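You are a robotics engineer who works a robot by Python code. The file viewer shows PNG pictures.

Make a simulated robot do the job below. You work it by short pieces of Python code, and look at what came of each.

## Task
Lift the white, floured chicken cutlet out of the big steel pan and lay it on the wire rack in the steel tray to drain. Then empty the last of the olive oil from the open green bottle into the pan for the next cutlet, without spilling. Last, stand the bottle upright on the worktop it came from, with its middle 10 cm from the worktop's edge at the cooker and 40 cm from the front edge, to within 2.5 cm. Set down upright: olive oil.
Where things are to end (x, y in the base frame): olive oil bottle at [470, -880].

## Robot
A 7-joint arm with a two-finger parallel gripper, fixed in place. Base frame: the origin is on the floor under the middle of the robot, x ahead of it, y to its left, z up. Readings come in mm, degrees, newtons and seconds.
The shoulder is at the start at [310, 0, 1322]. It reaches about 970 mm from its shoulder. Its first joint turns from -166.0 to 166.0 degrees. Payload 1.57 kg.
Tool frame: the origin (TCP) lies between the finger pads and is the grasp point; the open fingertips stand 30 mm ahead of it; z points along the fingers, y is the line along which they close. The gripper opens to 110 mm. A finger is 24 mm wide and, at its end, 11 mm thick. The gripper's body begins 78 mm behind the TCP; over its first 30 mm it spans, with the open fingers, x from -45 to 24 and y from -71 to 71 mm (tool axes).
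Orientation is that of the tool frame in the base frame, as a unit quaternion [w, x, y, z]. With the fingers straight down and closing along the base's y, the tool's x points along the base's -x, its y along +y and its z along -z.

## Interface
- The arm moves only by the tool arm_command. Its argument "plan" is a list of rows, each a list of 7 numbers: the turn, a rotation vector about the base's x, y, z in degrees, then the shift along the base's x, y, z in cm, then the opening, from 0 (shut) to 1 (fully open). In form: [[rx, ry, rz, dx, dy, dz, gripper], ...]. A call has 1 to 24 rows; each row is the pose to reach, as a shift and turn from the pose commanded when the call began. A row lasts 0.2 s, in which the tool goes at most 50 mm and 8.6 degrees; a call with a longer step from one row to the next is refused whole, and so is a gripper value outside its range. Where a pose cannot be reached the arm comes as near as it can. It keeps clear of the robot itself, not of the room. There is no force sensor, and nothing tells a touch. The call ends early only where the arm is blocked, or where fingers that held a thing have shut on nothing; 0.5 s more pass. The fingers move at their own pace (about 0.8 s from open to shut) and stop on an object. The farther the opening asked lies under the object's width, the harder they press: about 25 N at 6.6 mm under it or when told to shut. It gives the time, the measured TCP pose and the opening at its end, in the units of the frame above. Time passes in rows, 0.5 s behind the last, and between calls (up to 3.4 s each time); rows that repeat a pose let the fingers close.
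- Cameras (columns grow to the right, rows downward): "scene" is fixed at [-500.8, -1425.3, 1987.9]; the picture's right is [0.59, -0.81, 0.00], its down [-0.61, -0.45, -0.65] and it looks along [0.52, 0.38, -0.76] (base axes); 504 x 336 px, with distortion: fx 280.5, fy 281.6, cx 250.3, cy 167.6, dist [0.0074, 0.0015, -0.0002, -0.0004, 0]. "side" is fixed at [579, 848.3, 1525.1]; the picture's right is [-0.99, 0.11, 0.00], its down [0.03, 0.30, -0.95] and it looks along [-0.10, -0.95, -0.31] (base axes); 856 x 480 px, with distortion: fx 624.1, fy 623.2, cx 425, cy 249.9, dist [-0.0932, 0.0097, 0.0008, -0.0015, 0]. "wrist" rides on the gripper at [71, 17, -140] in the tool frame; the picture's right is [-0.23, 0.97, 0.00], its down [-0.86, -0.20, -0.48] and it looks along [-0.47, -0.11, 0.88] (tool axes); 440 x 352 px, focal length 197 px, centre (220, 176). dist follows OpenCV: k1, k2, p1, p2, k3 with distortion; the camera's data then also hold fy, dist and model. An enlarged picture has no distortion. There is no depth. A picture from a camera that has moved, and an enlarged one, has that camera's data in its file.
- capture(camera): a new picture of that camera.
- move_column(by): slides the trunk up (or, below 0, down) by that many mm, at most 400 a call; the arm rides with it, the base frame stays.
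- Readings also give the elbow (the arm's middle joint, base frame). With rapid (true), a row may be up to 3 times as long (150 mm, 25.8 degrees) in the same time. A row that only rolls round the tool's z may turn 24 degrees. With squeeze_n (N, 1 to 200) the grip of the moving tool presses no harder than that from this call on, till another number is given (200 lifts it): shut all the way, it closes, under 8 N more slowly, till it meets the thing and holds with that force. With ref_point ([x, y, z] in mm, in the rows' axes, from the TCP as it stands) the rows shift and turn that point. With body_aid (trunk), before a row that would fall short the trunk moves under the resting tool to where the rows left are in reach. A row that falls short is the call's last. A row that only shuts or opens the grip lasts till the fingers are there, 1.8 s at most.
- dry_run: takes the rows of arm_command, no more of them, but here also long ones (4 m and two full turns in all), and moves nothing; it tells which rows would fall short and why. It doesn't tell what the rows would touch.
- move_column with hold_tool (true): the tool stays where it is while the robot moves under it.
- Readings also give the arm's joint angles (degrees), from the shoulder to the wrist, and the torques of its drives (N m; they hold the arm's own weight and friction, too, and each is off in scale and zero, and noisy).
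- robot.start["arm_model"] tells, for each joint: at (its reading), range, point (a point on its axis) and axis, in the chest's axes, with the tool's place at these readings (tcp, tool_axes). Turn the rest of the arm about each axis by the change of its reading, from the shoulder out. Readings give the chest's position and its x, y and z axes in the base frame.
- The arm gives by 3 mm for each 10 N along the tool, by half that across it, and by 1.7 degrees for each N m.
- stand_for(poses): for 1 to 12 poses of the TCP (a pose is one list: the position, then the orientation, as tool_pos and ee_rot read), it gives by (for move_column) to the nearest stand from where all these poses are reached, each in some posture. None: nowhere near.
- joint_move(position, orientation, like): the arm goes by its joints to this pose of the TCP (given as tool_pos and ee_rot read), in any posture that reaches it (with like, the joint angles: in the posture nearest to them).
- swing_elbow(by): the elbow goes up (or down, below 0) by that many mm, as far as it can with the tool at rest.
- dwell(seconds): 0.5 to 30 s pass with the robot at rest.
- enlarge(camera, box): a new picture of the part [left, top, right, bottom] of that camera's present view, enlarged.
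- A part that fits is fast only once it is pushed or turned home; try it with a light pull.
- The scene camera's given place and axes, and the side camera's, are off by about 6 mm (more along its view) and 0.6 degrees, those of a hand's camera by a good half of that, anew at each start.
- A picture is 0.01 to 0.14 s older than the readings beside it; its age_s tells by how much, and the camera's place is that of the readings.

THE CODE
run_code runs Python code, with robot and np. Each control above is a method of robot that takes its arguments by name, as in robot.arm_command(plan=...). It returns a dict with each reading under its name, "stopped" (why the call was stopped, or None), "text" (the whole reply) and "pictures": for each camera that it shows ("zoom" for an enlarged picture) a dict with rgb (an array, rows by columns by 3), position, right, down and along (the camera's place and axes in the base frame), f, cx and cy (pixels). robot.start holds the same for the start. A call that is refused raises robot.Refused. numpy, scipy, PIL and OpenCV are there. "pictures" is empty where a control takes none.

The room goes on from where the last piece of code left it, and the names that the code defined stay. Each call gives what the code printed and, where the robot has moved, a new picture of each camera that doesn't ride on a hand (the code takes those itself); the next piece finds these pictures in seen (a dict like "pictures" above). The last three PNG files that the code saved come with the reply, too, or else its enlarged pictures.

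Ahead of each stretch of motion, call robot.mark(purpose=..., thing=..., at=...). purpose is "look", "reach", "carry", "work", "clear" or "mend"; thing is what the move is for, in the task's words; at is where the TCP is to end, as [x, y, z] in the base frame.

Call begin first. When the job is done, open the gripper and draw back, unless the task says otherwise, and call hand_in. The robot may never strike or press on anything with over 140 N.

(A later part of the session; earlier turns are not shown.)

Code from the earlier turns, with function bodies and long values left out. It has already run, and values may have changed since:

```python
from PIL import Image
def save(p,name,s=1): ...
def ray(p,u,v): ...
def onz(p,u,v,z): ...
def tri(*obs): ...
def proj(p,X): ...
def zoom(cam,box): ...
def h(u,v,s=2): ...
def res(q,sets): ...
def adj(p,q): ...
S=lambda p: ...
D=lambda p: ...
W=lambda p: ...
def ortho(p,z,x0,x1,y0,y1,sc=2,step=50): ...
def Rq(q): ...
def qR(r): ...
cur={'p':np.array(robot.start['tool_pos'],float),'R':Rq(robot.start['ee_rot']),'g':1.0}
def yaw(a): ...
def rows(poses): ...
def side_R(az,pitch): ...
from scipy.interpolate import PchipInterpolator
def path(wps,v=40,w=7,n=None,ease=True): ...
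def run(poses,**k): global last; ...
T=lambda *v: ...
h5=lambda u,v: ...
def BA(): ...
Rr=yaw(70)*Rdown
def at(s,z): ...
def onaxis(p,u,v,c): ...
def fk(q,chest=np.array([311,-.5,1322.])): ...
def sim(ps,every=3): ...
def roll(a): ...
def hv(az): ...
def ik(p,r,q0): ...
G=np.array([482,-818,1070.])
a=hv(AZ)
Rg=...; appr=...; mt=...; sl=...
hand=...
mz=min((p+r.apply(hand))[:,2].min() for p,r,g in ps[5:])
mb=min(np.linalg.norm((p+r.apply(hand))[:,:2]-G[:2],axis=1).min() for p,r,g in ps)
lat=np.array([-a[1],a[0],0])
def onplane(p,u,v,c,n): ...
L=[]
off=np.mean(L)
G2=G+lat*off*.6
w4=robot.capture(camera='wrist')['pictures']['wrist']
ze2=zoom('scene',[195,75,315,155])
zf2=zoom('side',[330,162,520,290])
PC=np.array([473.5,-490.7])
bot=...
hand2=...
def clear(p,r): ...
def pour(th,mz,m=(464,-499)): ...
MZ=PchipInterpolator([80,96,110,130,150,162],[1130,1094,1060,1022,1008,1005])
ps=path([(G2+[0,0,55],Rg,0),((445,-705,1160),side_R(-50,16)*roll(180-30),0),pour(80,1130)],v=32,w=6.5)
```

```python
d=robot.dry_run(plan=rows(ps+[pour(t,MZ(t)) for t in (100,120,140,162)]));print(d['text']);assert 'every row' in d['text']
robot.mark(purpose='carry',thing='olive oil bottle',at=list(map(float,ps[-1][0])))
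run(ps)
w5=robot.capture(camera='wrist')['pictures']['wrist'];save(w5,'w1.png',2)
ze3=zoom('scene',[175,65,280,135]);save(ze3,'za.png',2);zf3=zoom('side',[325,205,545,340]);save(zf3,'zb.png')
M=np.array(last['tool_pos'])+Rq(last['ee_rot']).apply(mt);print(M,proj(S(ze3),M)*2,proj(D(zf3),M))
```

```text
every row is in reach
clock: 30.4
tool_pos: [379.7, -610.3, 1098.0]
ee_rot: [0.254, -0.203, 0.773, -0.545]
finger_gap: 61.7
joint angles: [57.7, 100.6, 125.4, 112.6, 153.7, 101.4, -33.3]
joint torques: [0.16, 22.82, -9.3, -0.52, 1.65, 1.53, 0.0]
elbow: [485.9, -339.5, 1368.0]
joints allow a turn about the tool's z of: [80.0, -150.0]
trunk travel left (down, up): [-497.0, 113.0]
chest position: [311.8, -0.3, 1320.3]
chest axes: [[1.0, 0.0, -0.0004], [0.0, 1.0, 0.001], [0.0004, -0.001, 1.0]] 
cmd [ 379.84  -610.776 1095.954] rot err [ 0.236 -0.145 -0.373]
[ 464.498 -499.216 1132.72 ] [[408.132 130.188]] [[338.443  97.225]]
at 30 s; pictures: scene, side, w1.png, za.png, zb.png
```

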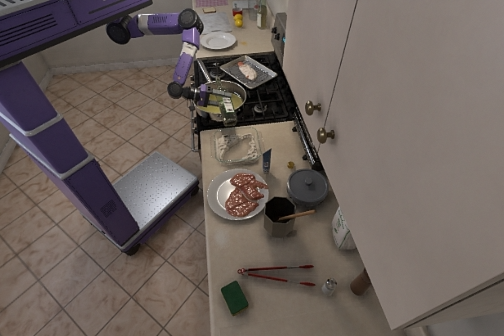

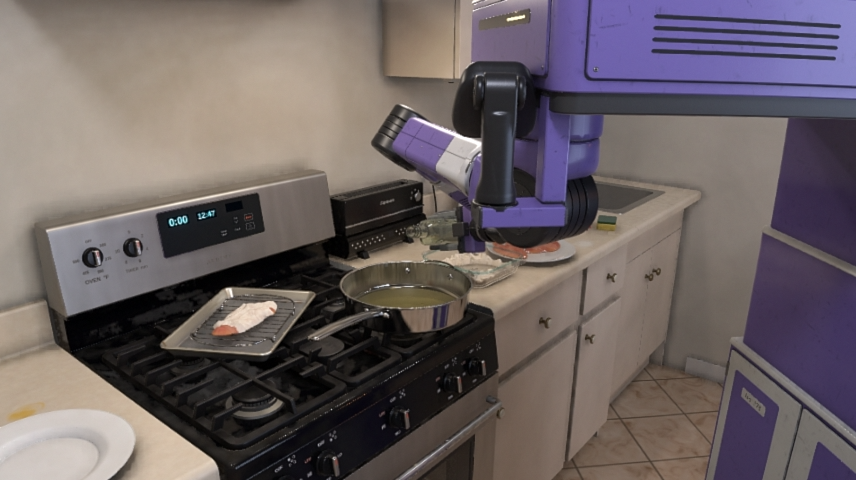

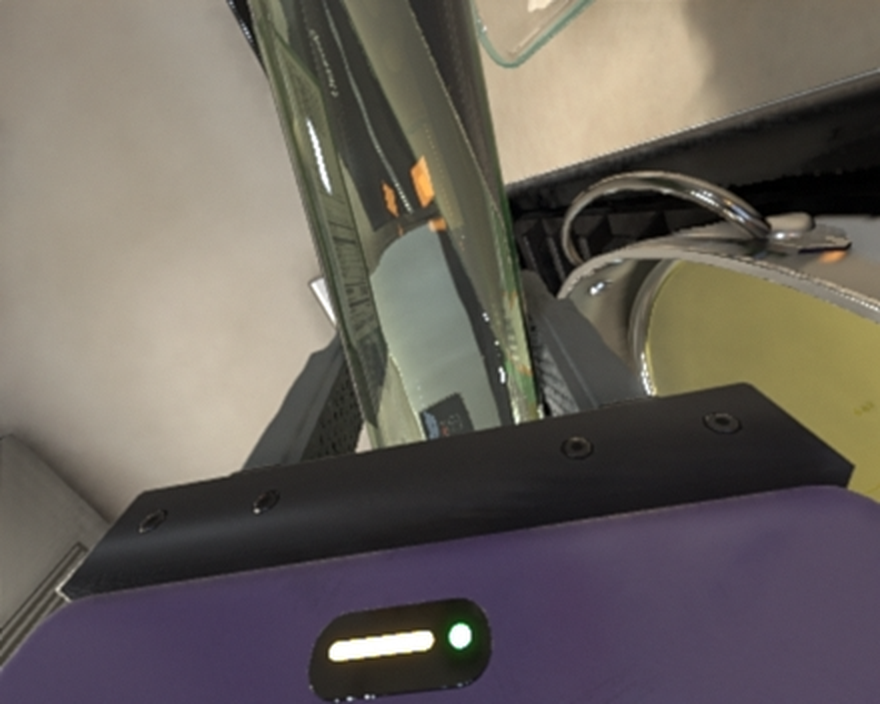

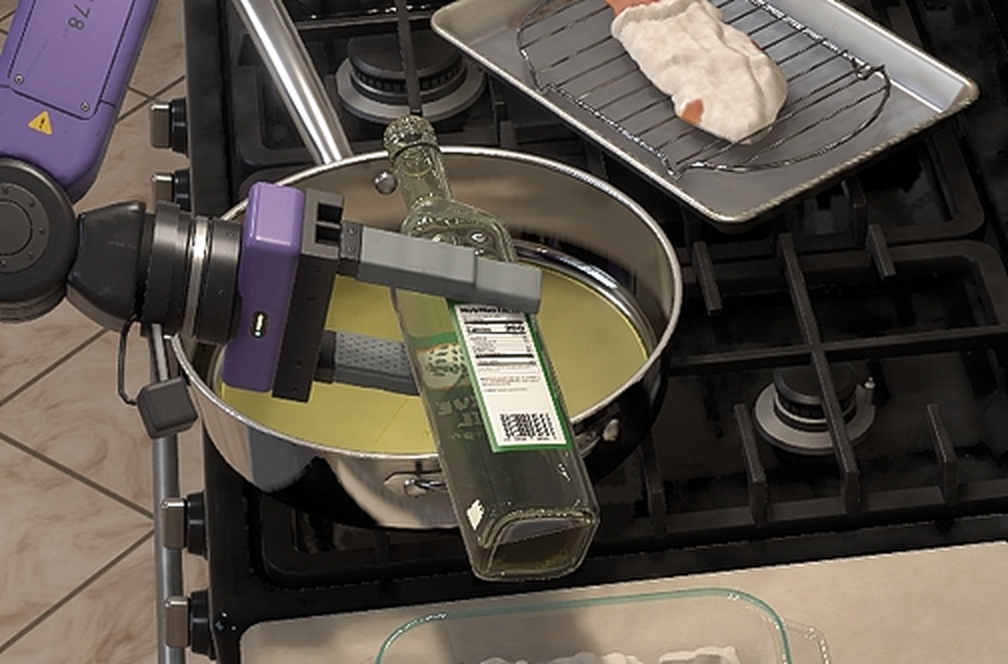

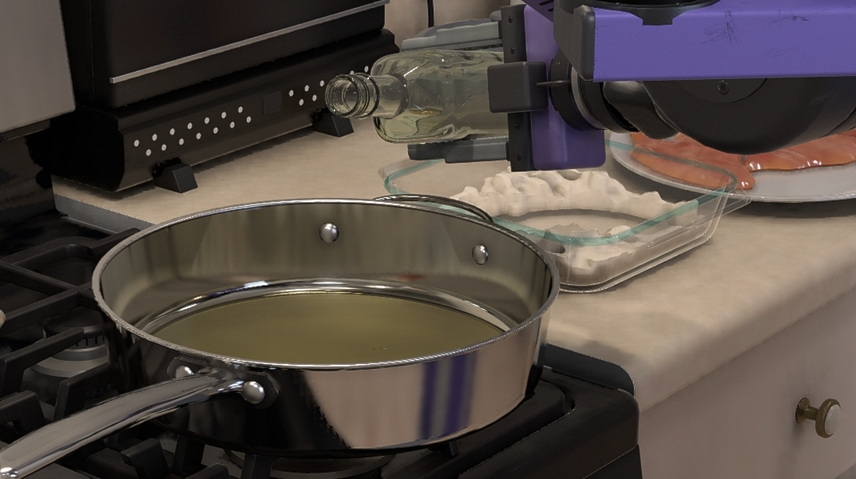

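```python
robot.mark(purpose='work',thing='olive oil bottle',at=list(map(float,pour(162,1005)[0])))
ths=[83,87,91,94,96.5]+list(np.linspace(98,121,19))
run([pour(t,MZ(t)) for t in ths])
pa=zoom('side',[335,215,495,315]);pw=robot.capture(camera='wrist')['pictures']['wrist']
if not last['stopped']:
    run([pour(t,MZ(t)) for t in [123,125,127.5,130,133,136,139.5,143,147,151,155,158,160.5,162]])
pb=zoom('side',[335,215,495,315]);pw2=robot.capture(camera='wrist')['pictures']['wrist']
Image.fromarray(np.vstack([pa['rgb'],pb['rgb']]).astype(np.uint8)).save('zb.png')
Image.fromarray(np.hstack([pw['rgb'],pw2['rgb']]).astype(np.uint8)).resize((1320,528)).save('w1.png')
ze3=zoom('scene',[175,60,280,130]);save(ze3,'za.png',2)
```

```text
clock: 35.7
tool_pos: [411.4, -618.8, 1094.5]
ee_rot: [0.048, -0.464, 0.648, -0.603]
finger_gap: 61.7
joint angles: [53.5, 99.0, 124.7, 111.4, 157.7, 99.0, -71.8]
joint torques: [0.56, 24.6, -8.96, -0.4, 1.65, 1.44, 0.0]
elbow: [510.9, -322.7, 1360.1]
joints allow a turn about the tool's z of: [260.0, -110.0]
trunk travel left (down, up): [-497.0, 113.0]
chest position: [311.1, -1.8, 1322.0]
chest axes: [[1.0, 0.0, -0.0004], [0.0, 1.0, 0.001], [0.0004, -0.001, 1.0]] 
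cmd [ 410.265 -619.548 1093.752] rot err [-0.336 -0.216  0.17 ]
clock: 39.0
tool_pos: [478.1, -582.1, 1120.4]
ee_rot: [0.163, 0.661, -0.449, 0.578]
finger_gap: 61.7
joint angles: [40.9, 101.9, 122.8, 120.3, 161.8, 96.5, -110.0]
joint torques: [0.07, 22.55, -9.75, 0.12, 1.55, 1.34, 0.07]
elbow: [574.8, -271.6, 1382.6]
joints allow a turn about the tool's z of: [80.0, -60.0]
trunk travel left (down, up): [-497.0, 113.0]
chest position: [310.7, -1.7, 1322.3]
chest axes: [[1.0, 0.0, -0.0005], [0.0, 1.0, 0.0009], [0.0005, -0.0009, 1.0]] 
cmd [ 479.082 -583.52  1120.607] rot err [ 0.383 -0.228 -0.057]
at 40 s; pictures: scene, side, zb.png, w1.png, za.png
```

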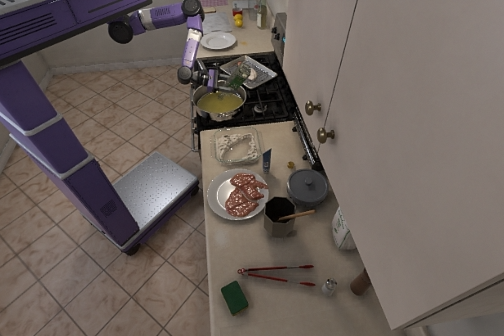

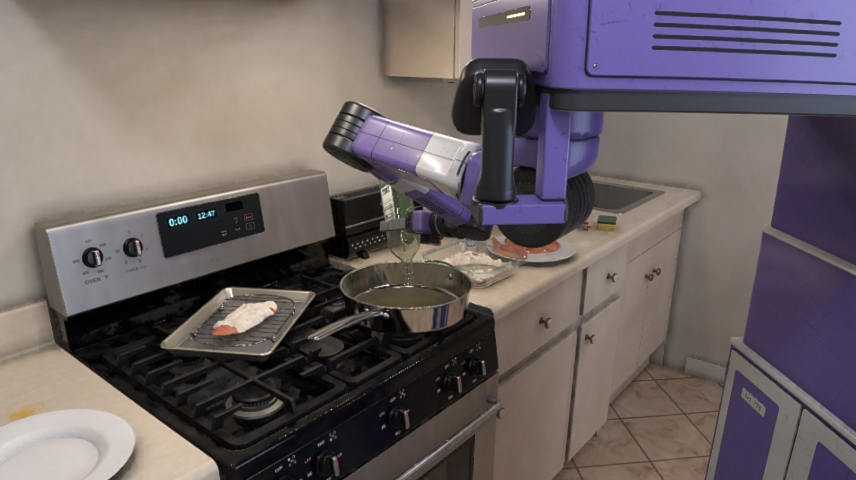

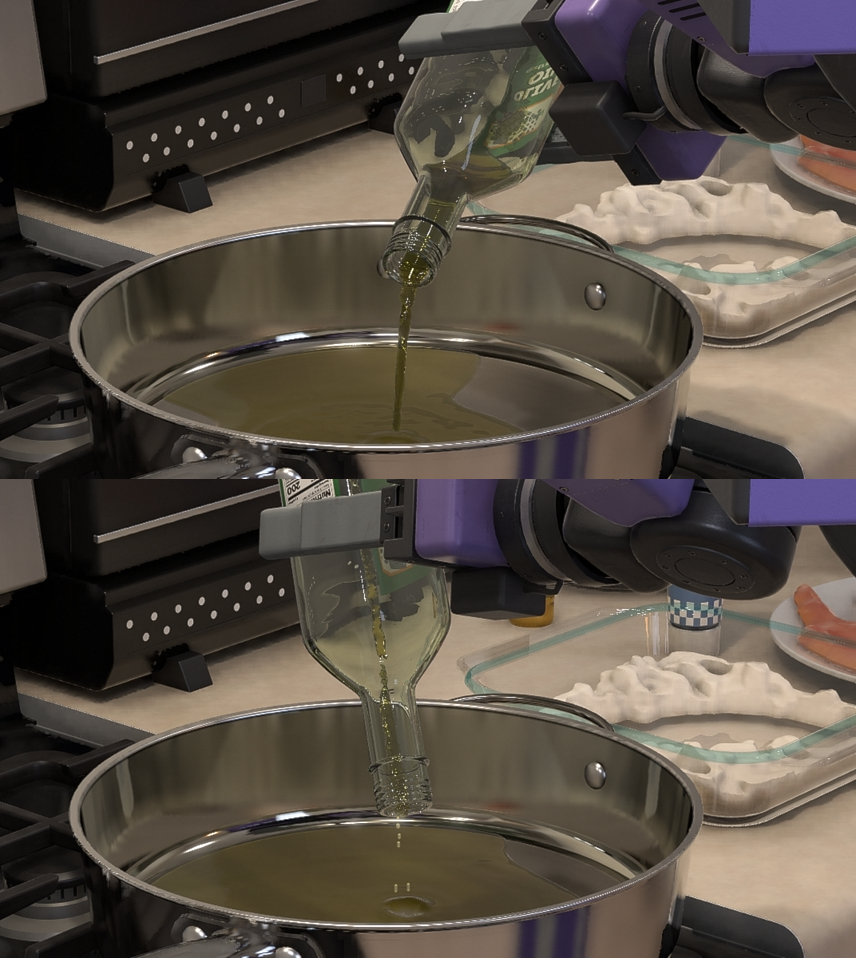

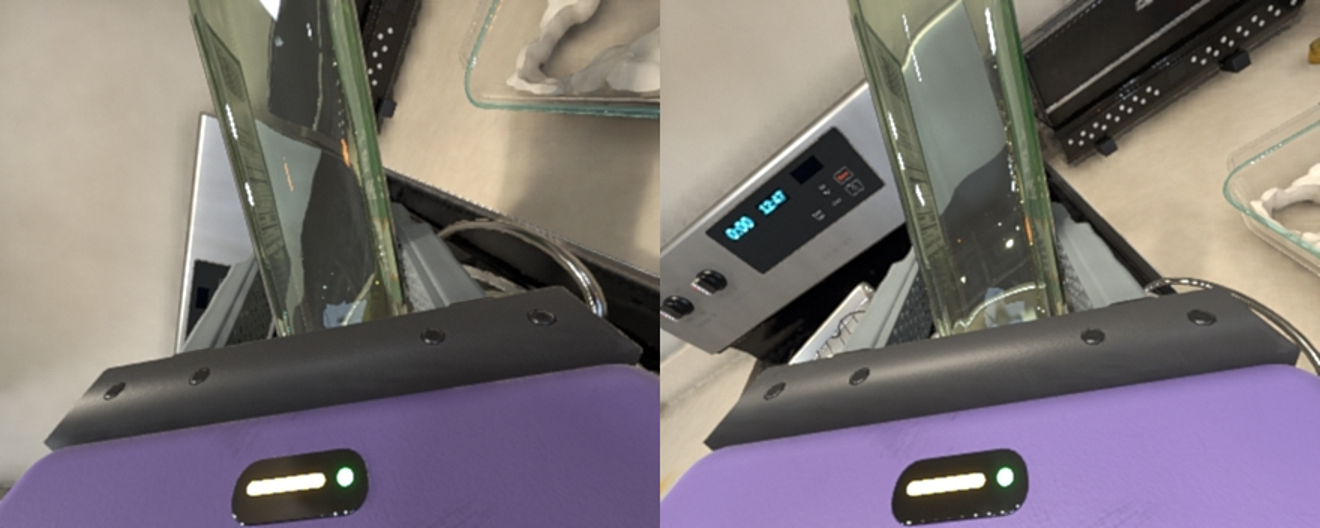

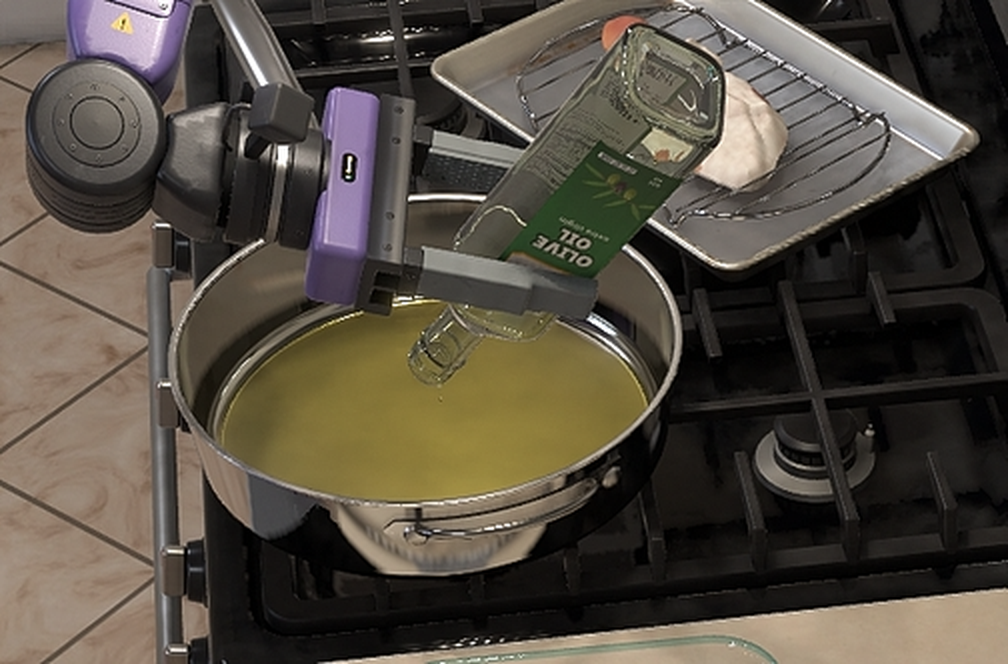

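```python
r=robot.dwell(seconds=4);print(r['clock'])
pb=zoom('side',[335,215,495,315]);save(pb,'zb.png')
pc=zoom('scene',[195,112,305,172]);save(pc,'za.png',2)
```

```text
44.4
at 45 s; pictures: scene, side, zb.png, za.png
```

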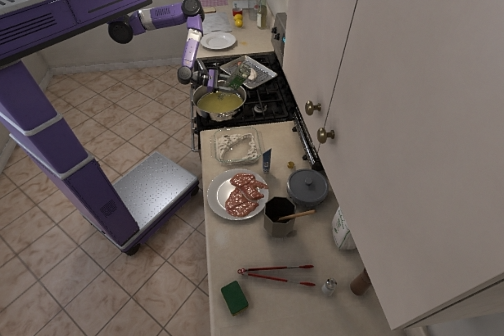

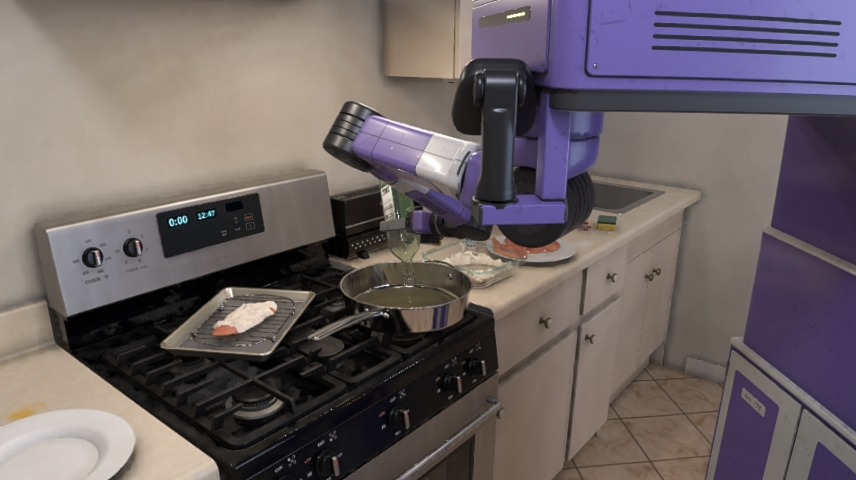

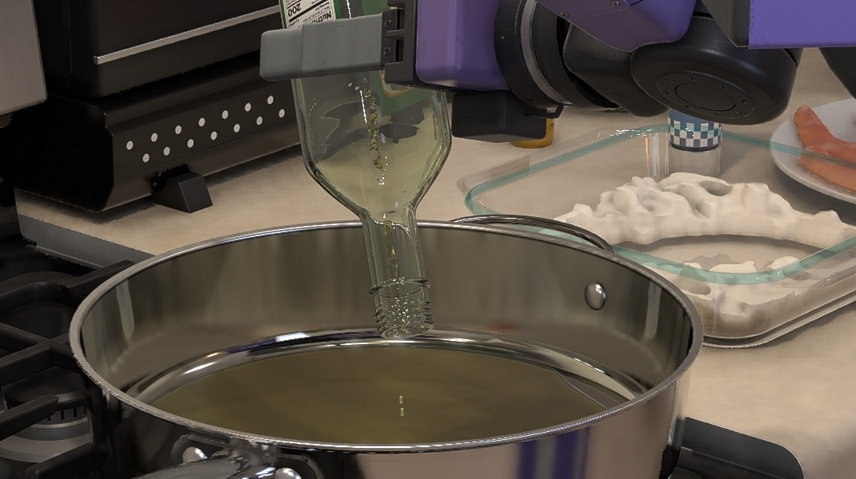

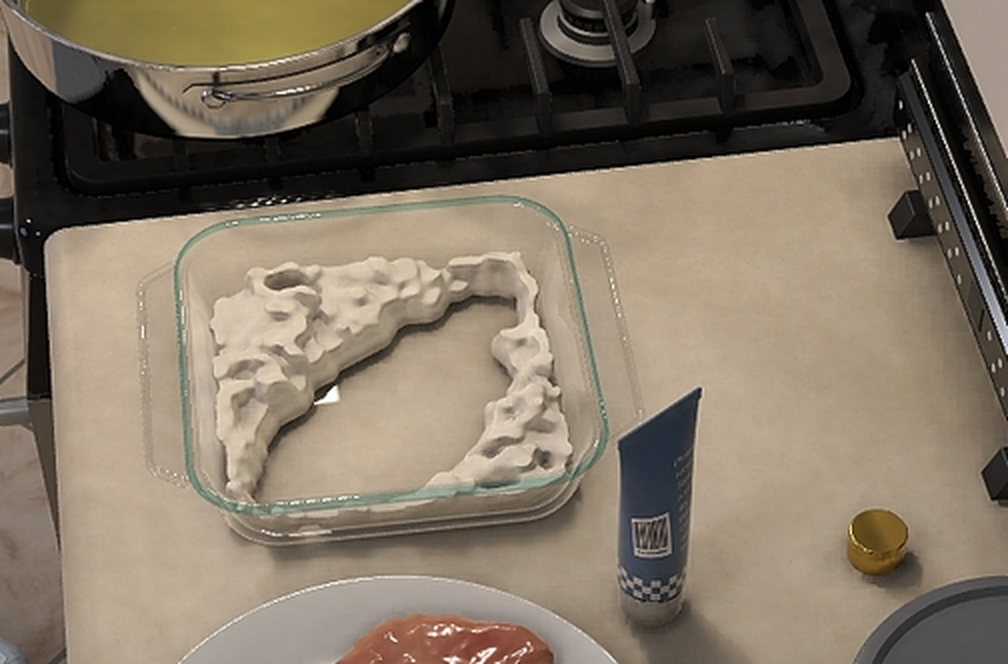

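```python
r=robot.dwell(seconds=4);print(r['clock'])
pb=zoom('side',[335,215,495,315]);save(pb,'zb.png')
e1,e2=onz(S(pc),*h(100,224),927),onz(S(pc),*h(890,139),927)
f1,f2=onz(S(pc),*h(46,260),925),onz(S(pc),*h(68,655),925)
def dist(X,u,v): d=(v-u)[:2]/np.linalg.norm((v-u)[:2]); w=X[:2]-u[:2]; return abs(d[0]*w[1]-d[1]*w[0])
TG=np.array([470,-880,927.]);print(dist(TG,e1,e2),dist(TG,f1,f2),e1,e2,f1,f2)
print('dish handle',onz(S(pc),*h(607,245),977),onz(S(pc),*h(641,410),977))
```

```text
51.0
102.1973031829539 403.314362757842 [ 281.351 -545.792  927.   ] [ 624.569 -890.365  927.   ] [ 240.669 -539.12   925.   ] [  28.072 -751.099  925.   ]
dish handle [ 399.747 -832.414  977.   ] [ 305.212 -920.172  977.   ]
at 51 s; pictures: scene, side, zb.png
```

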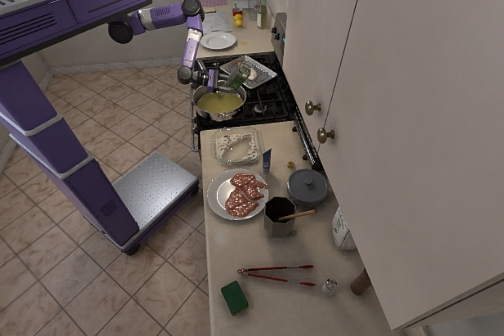

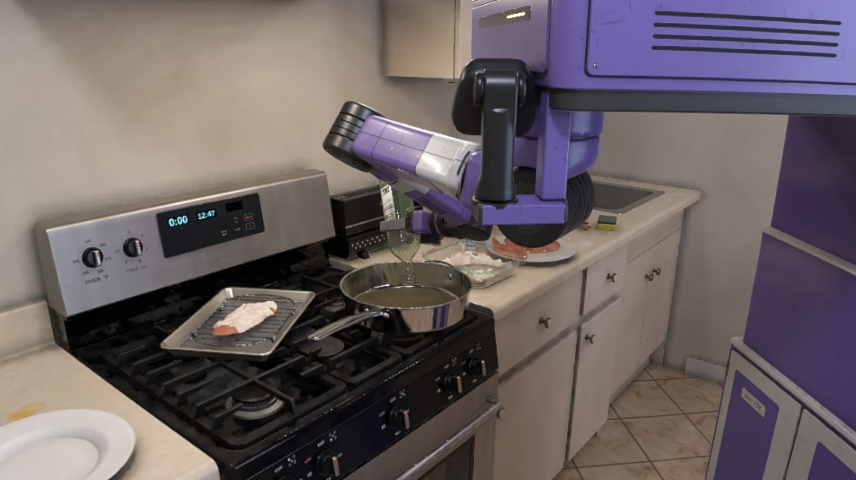

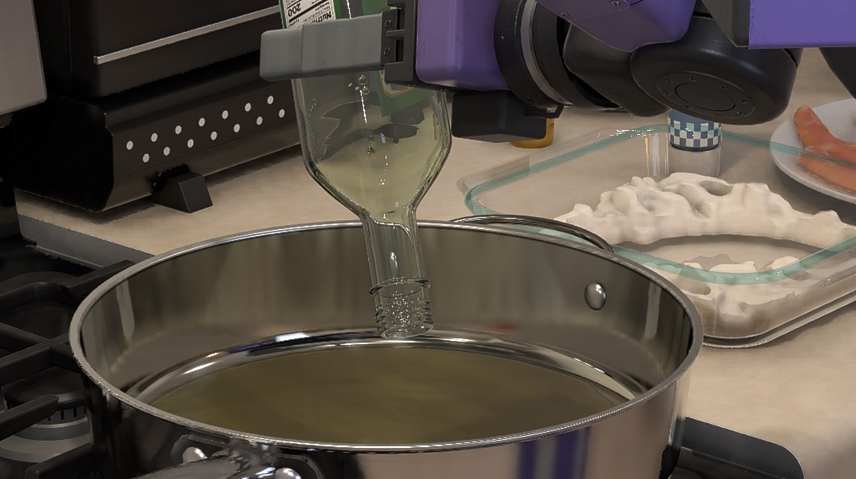

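```python
Rs=side_R(-62,16)*roll(180)
back=[pour(t,MZ(t)+min(6,(162-t)/3)) for t in [158,151,143,135,127,119,111,103,95,87,79.5]]
sv=dict(cur);cur['p'],cur['R']=back[-1][0],back[-1][1]
ps=path([((445,-715,1170),side_R(-54,16)*roll(180-30),0),((470,-865,1145),Rs,0),((470,-879,1085),Rs,0)],v=34,w=7)
cur.update(sv)
for p,r,g in back+ps: print(p.round(),clear(p,r),end=' | ')
assert min(clear(p,r)[0] for p,r,g in back+ps)>18
d=robot.dry_run(plan=rows(back[::3]+ps+[((470,-879,1069),Rs,0)]));print(d['text']);assert 'every row' in d['text']
robot.mark(purpose='carry',thing='olive oil bottle',at=[470,-879,1070])
run(back)
if not last['stopped']: run(ps)
ze4=zoom('scene',[235,85,325,150]);save(ze4,'za.png',2);zf4=zoom('side',[330,158,470,268]);save(zf4,'zb.png',2)
w6=robot.capture(camera='wrist')['pictures']['wrist'];save(w6,'w1.png',2)
for k in (1,-1):
    M=np.array(last['tool_pos'])+k*Rq(last['ee_rot']).apply(mt);print(M,proj(S(ze4),M)*2,proj(D(zf4),M)*2)
```

```text
[ 472. -589. 1119.] (57, 995) | [ 459. -597. 1117.] (52, 998) | [ 444. -605. 1113.] (47, 1003) | [ 431. -612. 1106.] (41, 1007) | [ 419. -617. 1101.] (33, 1015) | [ 408. -620. 1100.] (30, 1029) | [ 398. -622. 1101.] (29, 1045) | [ 391. -621. 1102.] (30, 1046) | [ 385. -619. 1103.] (32, 1048) | [ 381. -616. 1103.] (32, 1046) | [ 380. -610. 1102.] (30, 1030) | [ 384. -612. 1109.] (37, 1031) | [ 392. -618. 1121.] (47, 1034) | [ 402. -627. 1135.] (55, 1036) | [ 412. -640. 1147.] (60, 1036) | [ 420. -655. 1156.] (59, 1036) | [ 429. -671. 1163.] (56, 1035) | [ 436. -690. 1168.] (55, 1032) | [ 443. -709. 1170.] (53, 1029) | [ 450. -732. 1169.] (57, 1025) | [ 456. -766. 1167.] (74, 1020) | [ 463. -804. 1162.] (71, 1015) | [ 468. -839. 1156.] (70, 1009) | [ 470. -862. 1147.] (71, 1002) | [ 470. -873. 1127.] (60, 983) | [ 470.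 -878. 1099.] (32, 955) | [ 470. -879. 1085.] (19, 941) | every row is in reach
clock: 53.7
tool_pos: [378.6, -609.5, 1102.6]
ee_rot: [0.256, -0.203, 0.772, -0.545]
finger_gap: 61.7
joint angles: [64.6, 108.9, 135.1, 112.8, 145.2, 95.5, -43.1]
joint torques: [0.62, 23.32, -6.71, -1.94, 1.36, 1.55, 0.08]
elbow: [444.9, -343.9, 1419.6]
joints allow a turn about the tool's z of: [30.0, -150.0]
trunk travel left (down, up): [-497.0, 113.0]
chest position: [310.3, -0.9, 1321.6]
chest axes: [[1.0, 0.0, -0.0004], [0.0, 1.0, 0.0009], [0.0004, -0.0009, 1.0]] 
cmd [ 379.794 -610.387 1101.887] rot err [-0.087  0.017 -0.087]
clock: 57.4
tool_pos: [471.5, -878.7, 1083.3]
ee_rot: [0.516, 0.409, 0.684, -0.313]
finger_gap: 61.7
joint angles: [69.9, 90.5, 134.0, 45.6, 154.6, 42.5, 63.1]
joint torques: [0.11, 32.37, -5.8, -5.49, 1.23, 0.95, 0.11]
elbow: [414.6, -369.9, 1300.0]
joints allow a turn about the tool's z of: [110.0, -240.0]
trunk travel left (down, up): [-497.0, 113.0]
chest position: [309.9, -2.6, 1320.9]
chest axes: [[1.0, 0.0, -0.0004], [0.0, 1.0, 0.0013], [0.0004, -0.0013, 1.0]] 
cmd [ 470. -879. 1085.] rot err [-0.403  0.181 -0.019]
[ 471.956 -877.687 1227.296] [[500.054  21.924]] [[819.165  38.79 ]]
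[ 471.044 -879.713  939.304] [[461.683 497.238]] [[828.637 882.9  ]]
at 59 s; pictures: scene, side, za.png, zb.png, w1.png
```

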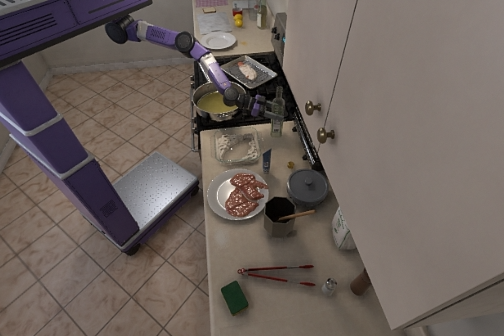

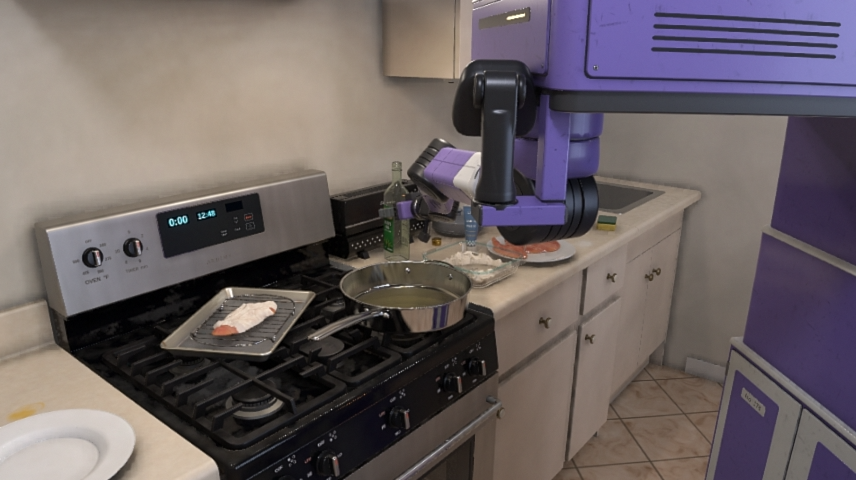

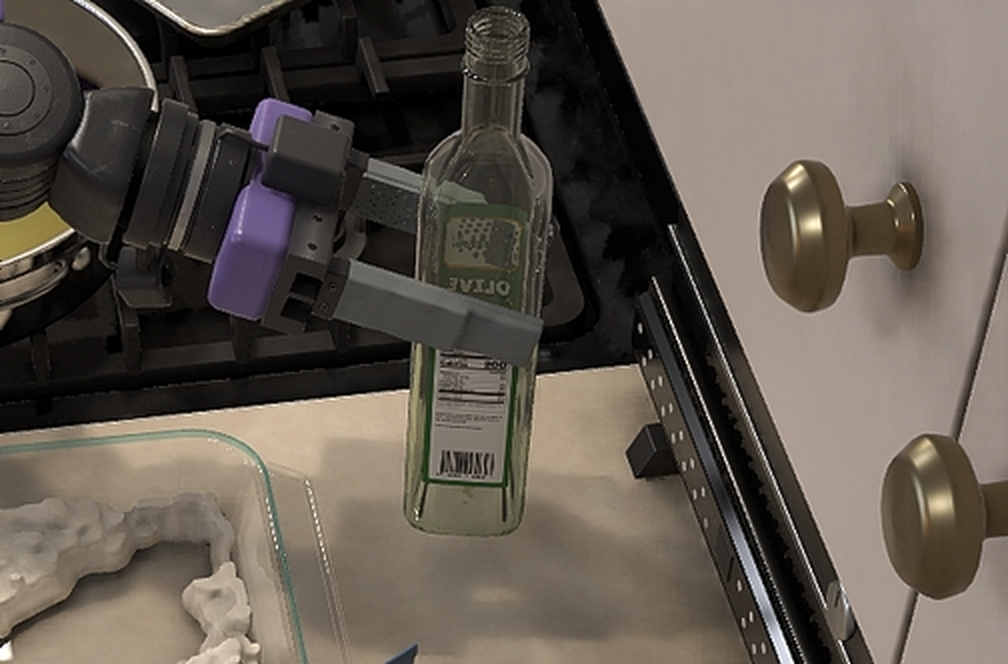

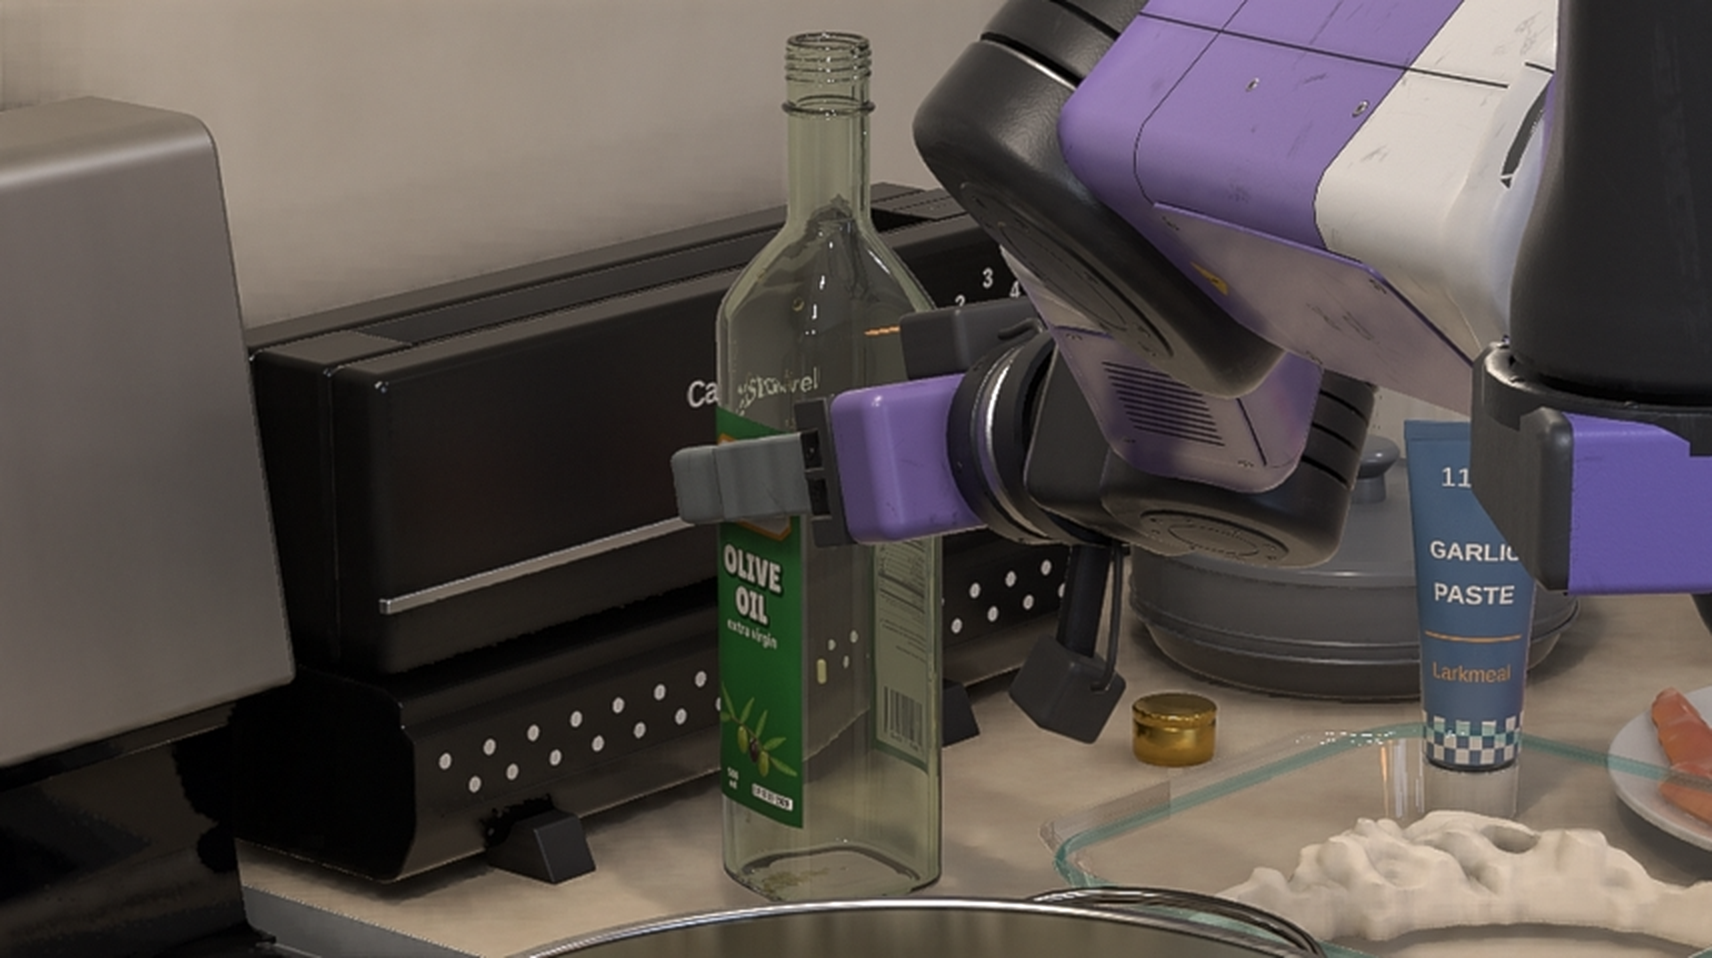

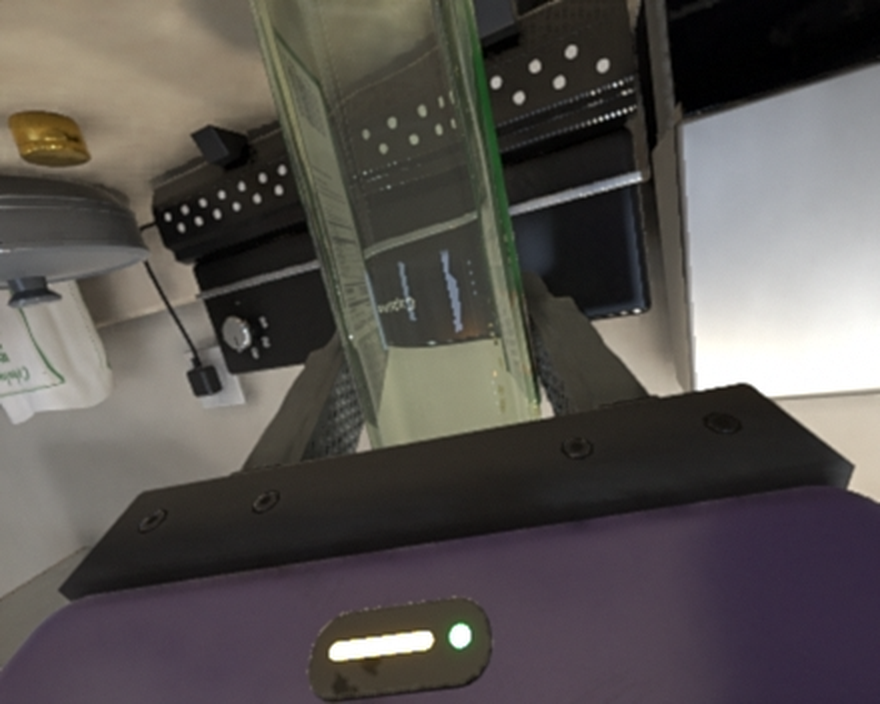

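```python
E=np.array([470,-879,1071.])
run([(E+[0,0,8],Rs,0),(E+[0,0,3.5],Rs,0),(E+[0,0,1],Rs,0),(E,Rs,0)])
assert not last['stopped'] and last['tool_pos'][2]<1073.5
out=E-hv(-62)*140+[0,0,55]
robot.mark(purpose='clear',thing='olive oil bottle',at=list(map(float,out)))
cur['g']=1.
run([(E,Rs,1)]+path([(out,Rs,1)],v=35))
ze5=zoom('scene',[235,85,325,150]);zf5=zoom('side',[330,158,470,268]);save(ze5,'za.png',2);save(zf5,'zb.png')
save(zoom('side',[150,235,490,400]),'w1.png')
for z in (1214,927): print(proj(S(ze5),[470,-880,z])*2,proj(D(zf5),[470,-880,z]))
```

```text
clock: 62.1
tool_pos: [471.1, -878.0, 1070.7]
ee_rot: [0.518, 0.41, 0.684, -0.31]
finger_gap: 61.7
joint angles: [70.8, 88.7, 134.2, 43.2, 155.0, 41.8, 63.1]
joint torques: [1.22, 29.33, -5.5, -5.16, 0.9, 0.57, 0.13]
elbow: [411.0, -369.0, 1288.7]
joints allow a turn about the tool's z of: [110.0, -240.0]
trunk travel left (down, up): [-497.0, 113.0]
chest position: [309.9, -2.4, 1321.0]
chest axes: [[1.0, 0.0, -0.0004], [0.0, 1.0, 0.0012], [0.0004, -0.0012, 1.0]] 
cmd [ 470. -879. 1071.] rot err [-0.203 -0.152  0.151]
clock: 64.6
tool_pos: [406.7, -756.5, 1127.8]
ee_rot: [0.515, 0.414, 0.683, -0.311]
finger_gap: 109.7
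joint angles: [60.1, 105.5, 131.0, 90.1, 156.7, 68.4, 53.7]
joint torques: [0.43, 24.25, -7.49, -3.14, 1.04, 0.85, 0.07]
elbow: [473.7, -338.9, 1398.6]
joints allow a turn about the tool's z of: [130.0, -240.0]
trunk travel left (down, up): [-497.0, 113.0]
chest position: [309.9, -2.1, 1321.2]
chest axes: [[1.0, 0.0, -0.0003], [0.0, 1.0, 0.001], [0.0003, -0.001, 1.0]] 
cmd [ 404.274 -755.387 1126.   ] rot err [ 0.061 -0.071 -0.375]
[[499.889  51.18 ]] [[412.552  39.185]]
[[459.573 515.7  ]] [[415.968 458.416]]
at 65 s; pictures: scene, side, za.png, zb.png, w1.png
```

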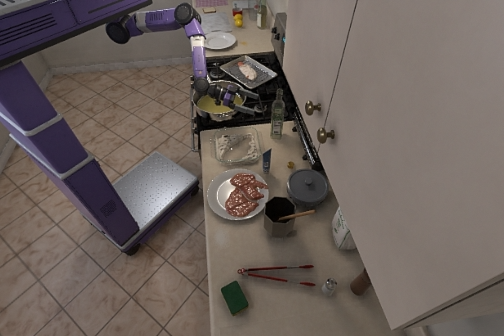

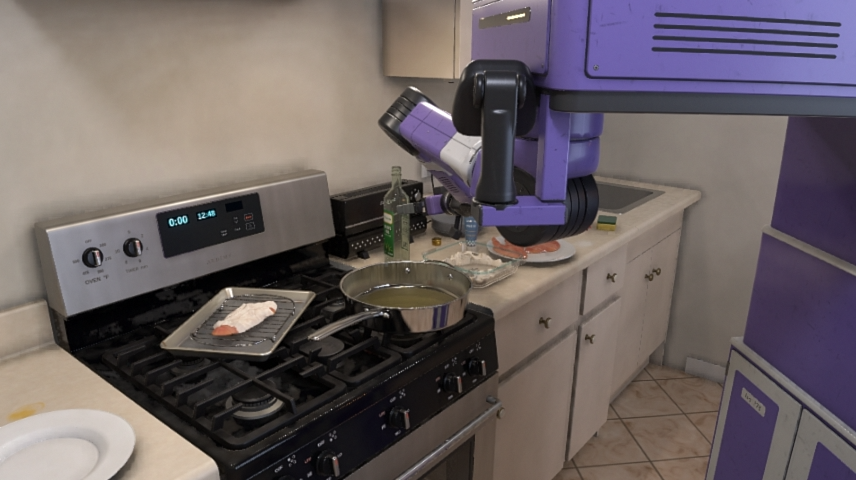

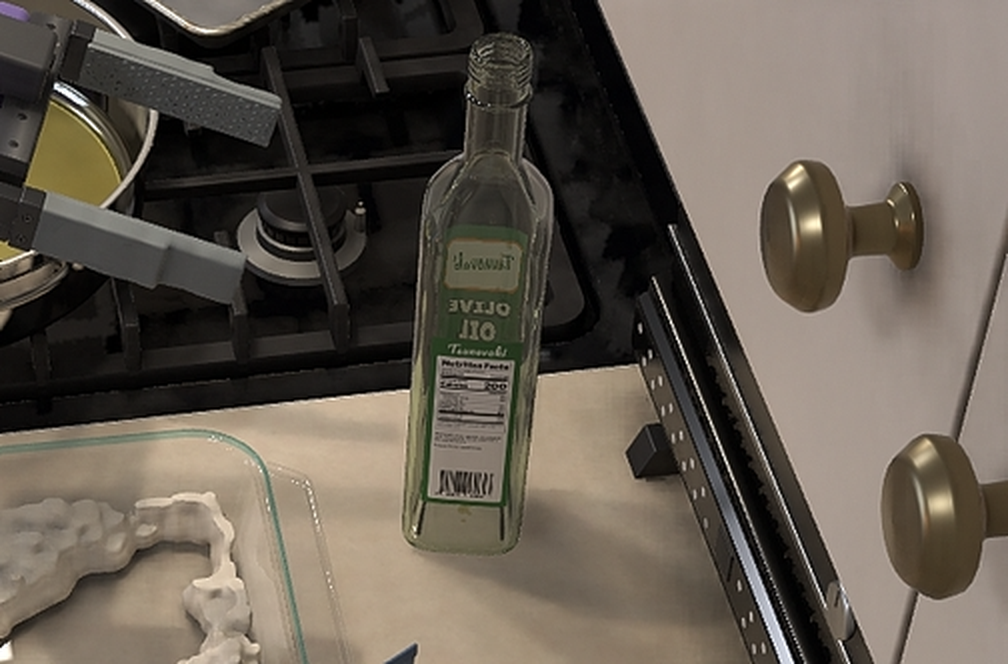

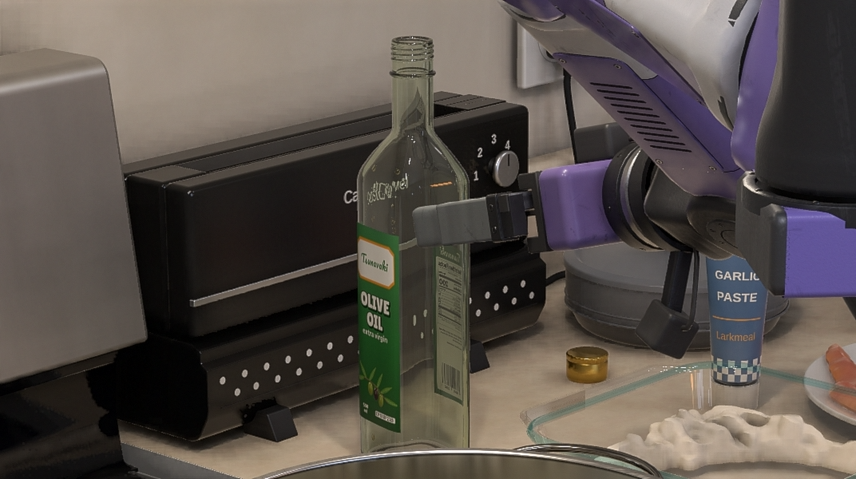

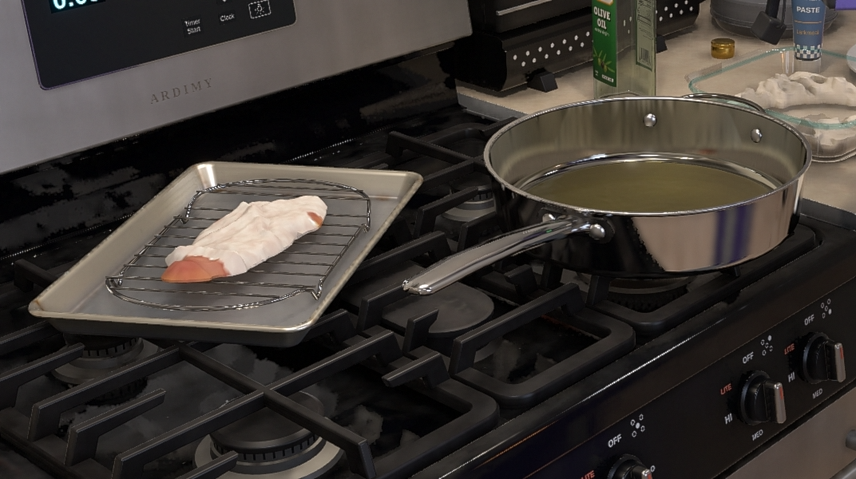

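Request:
hand_in()

```text
Handed in.
```

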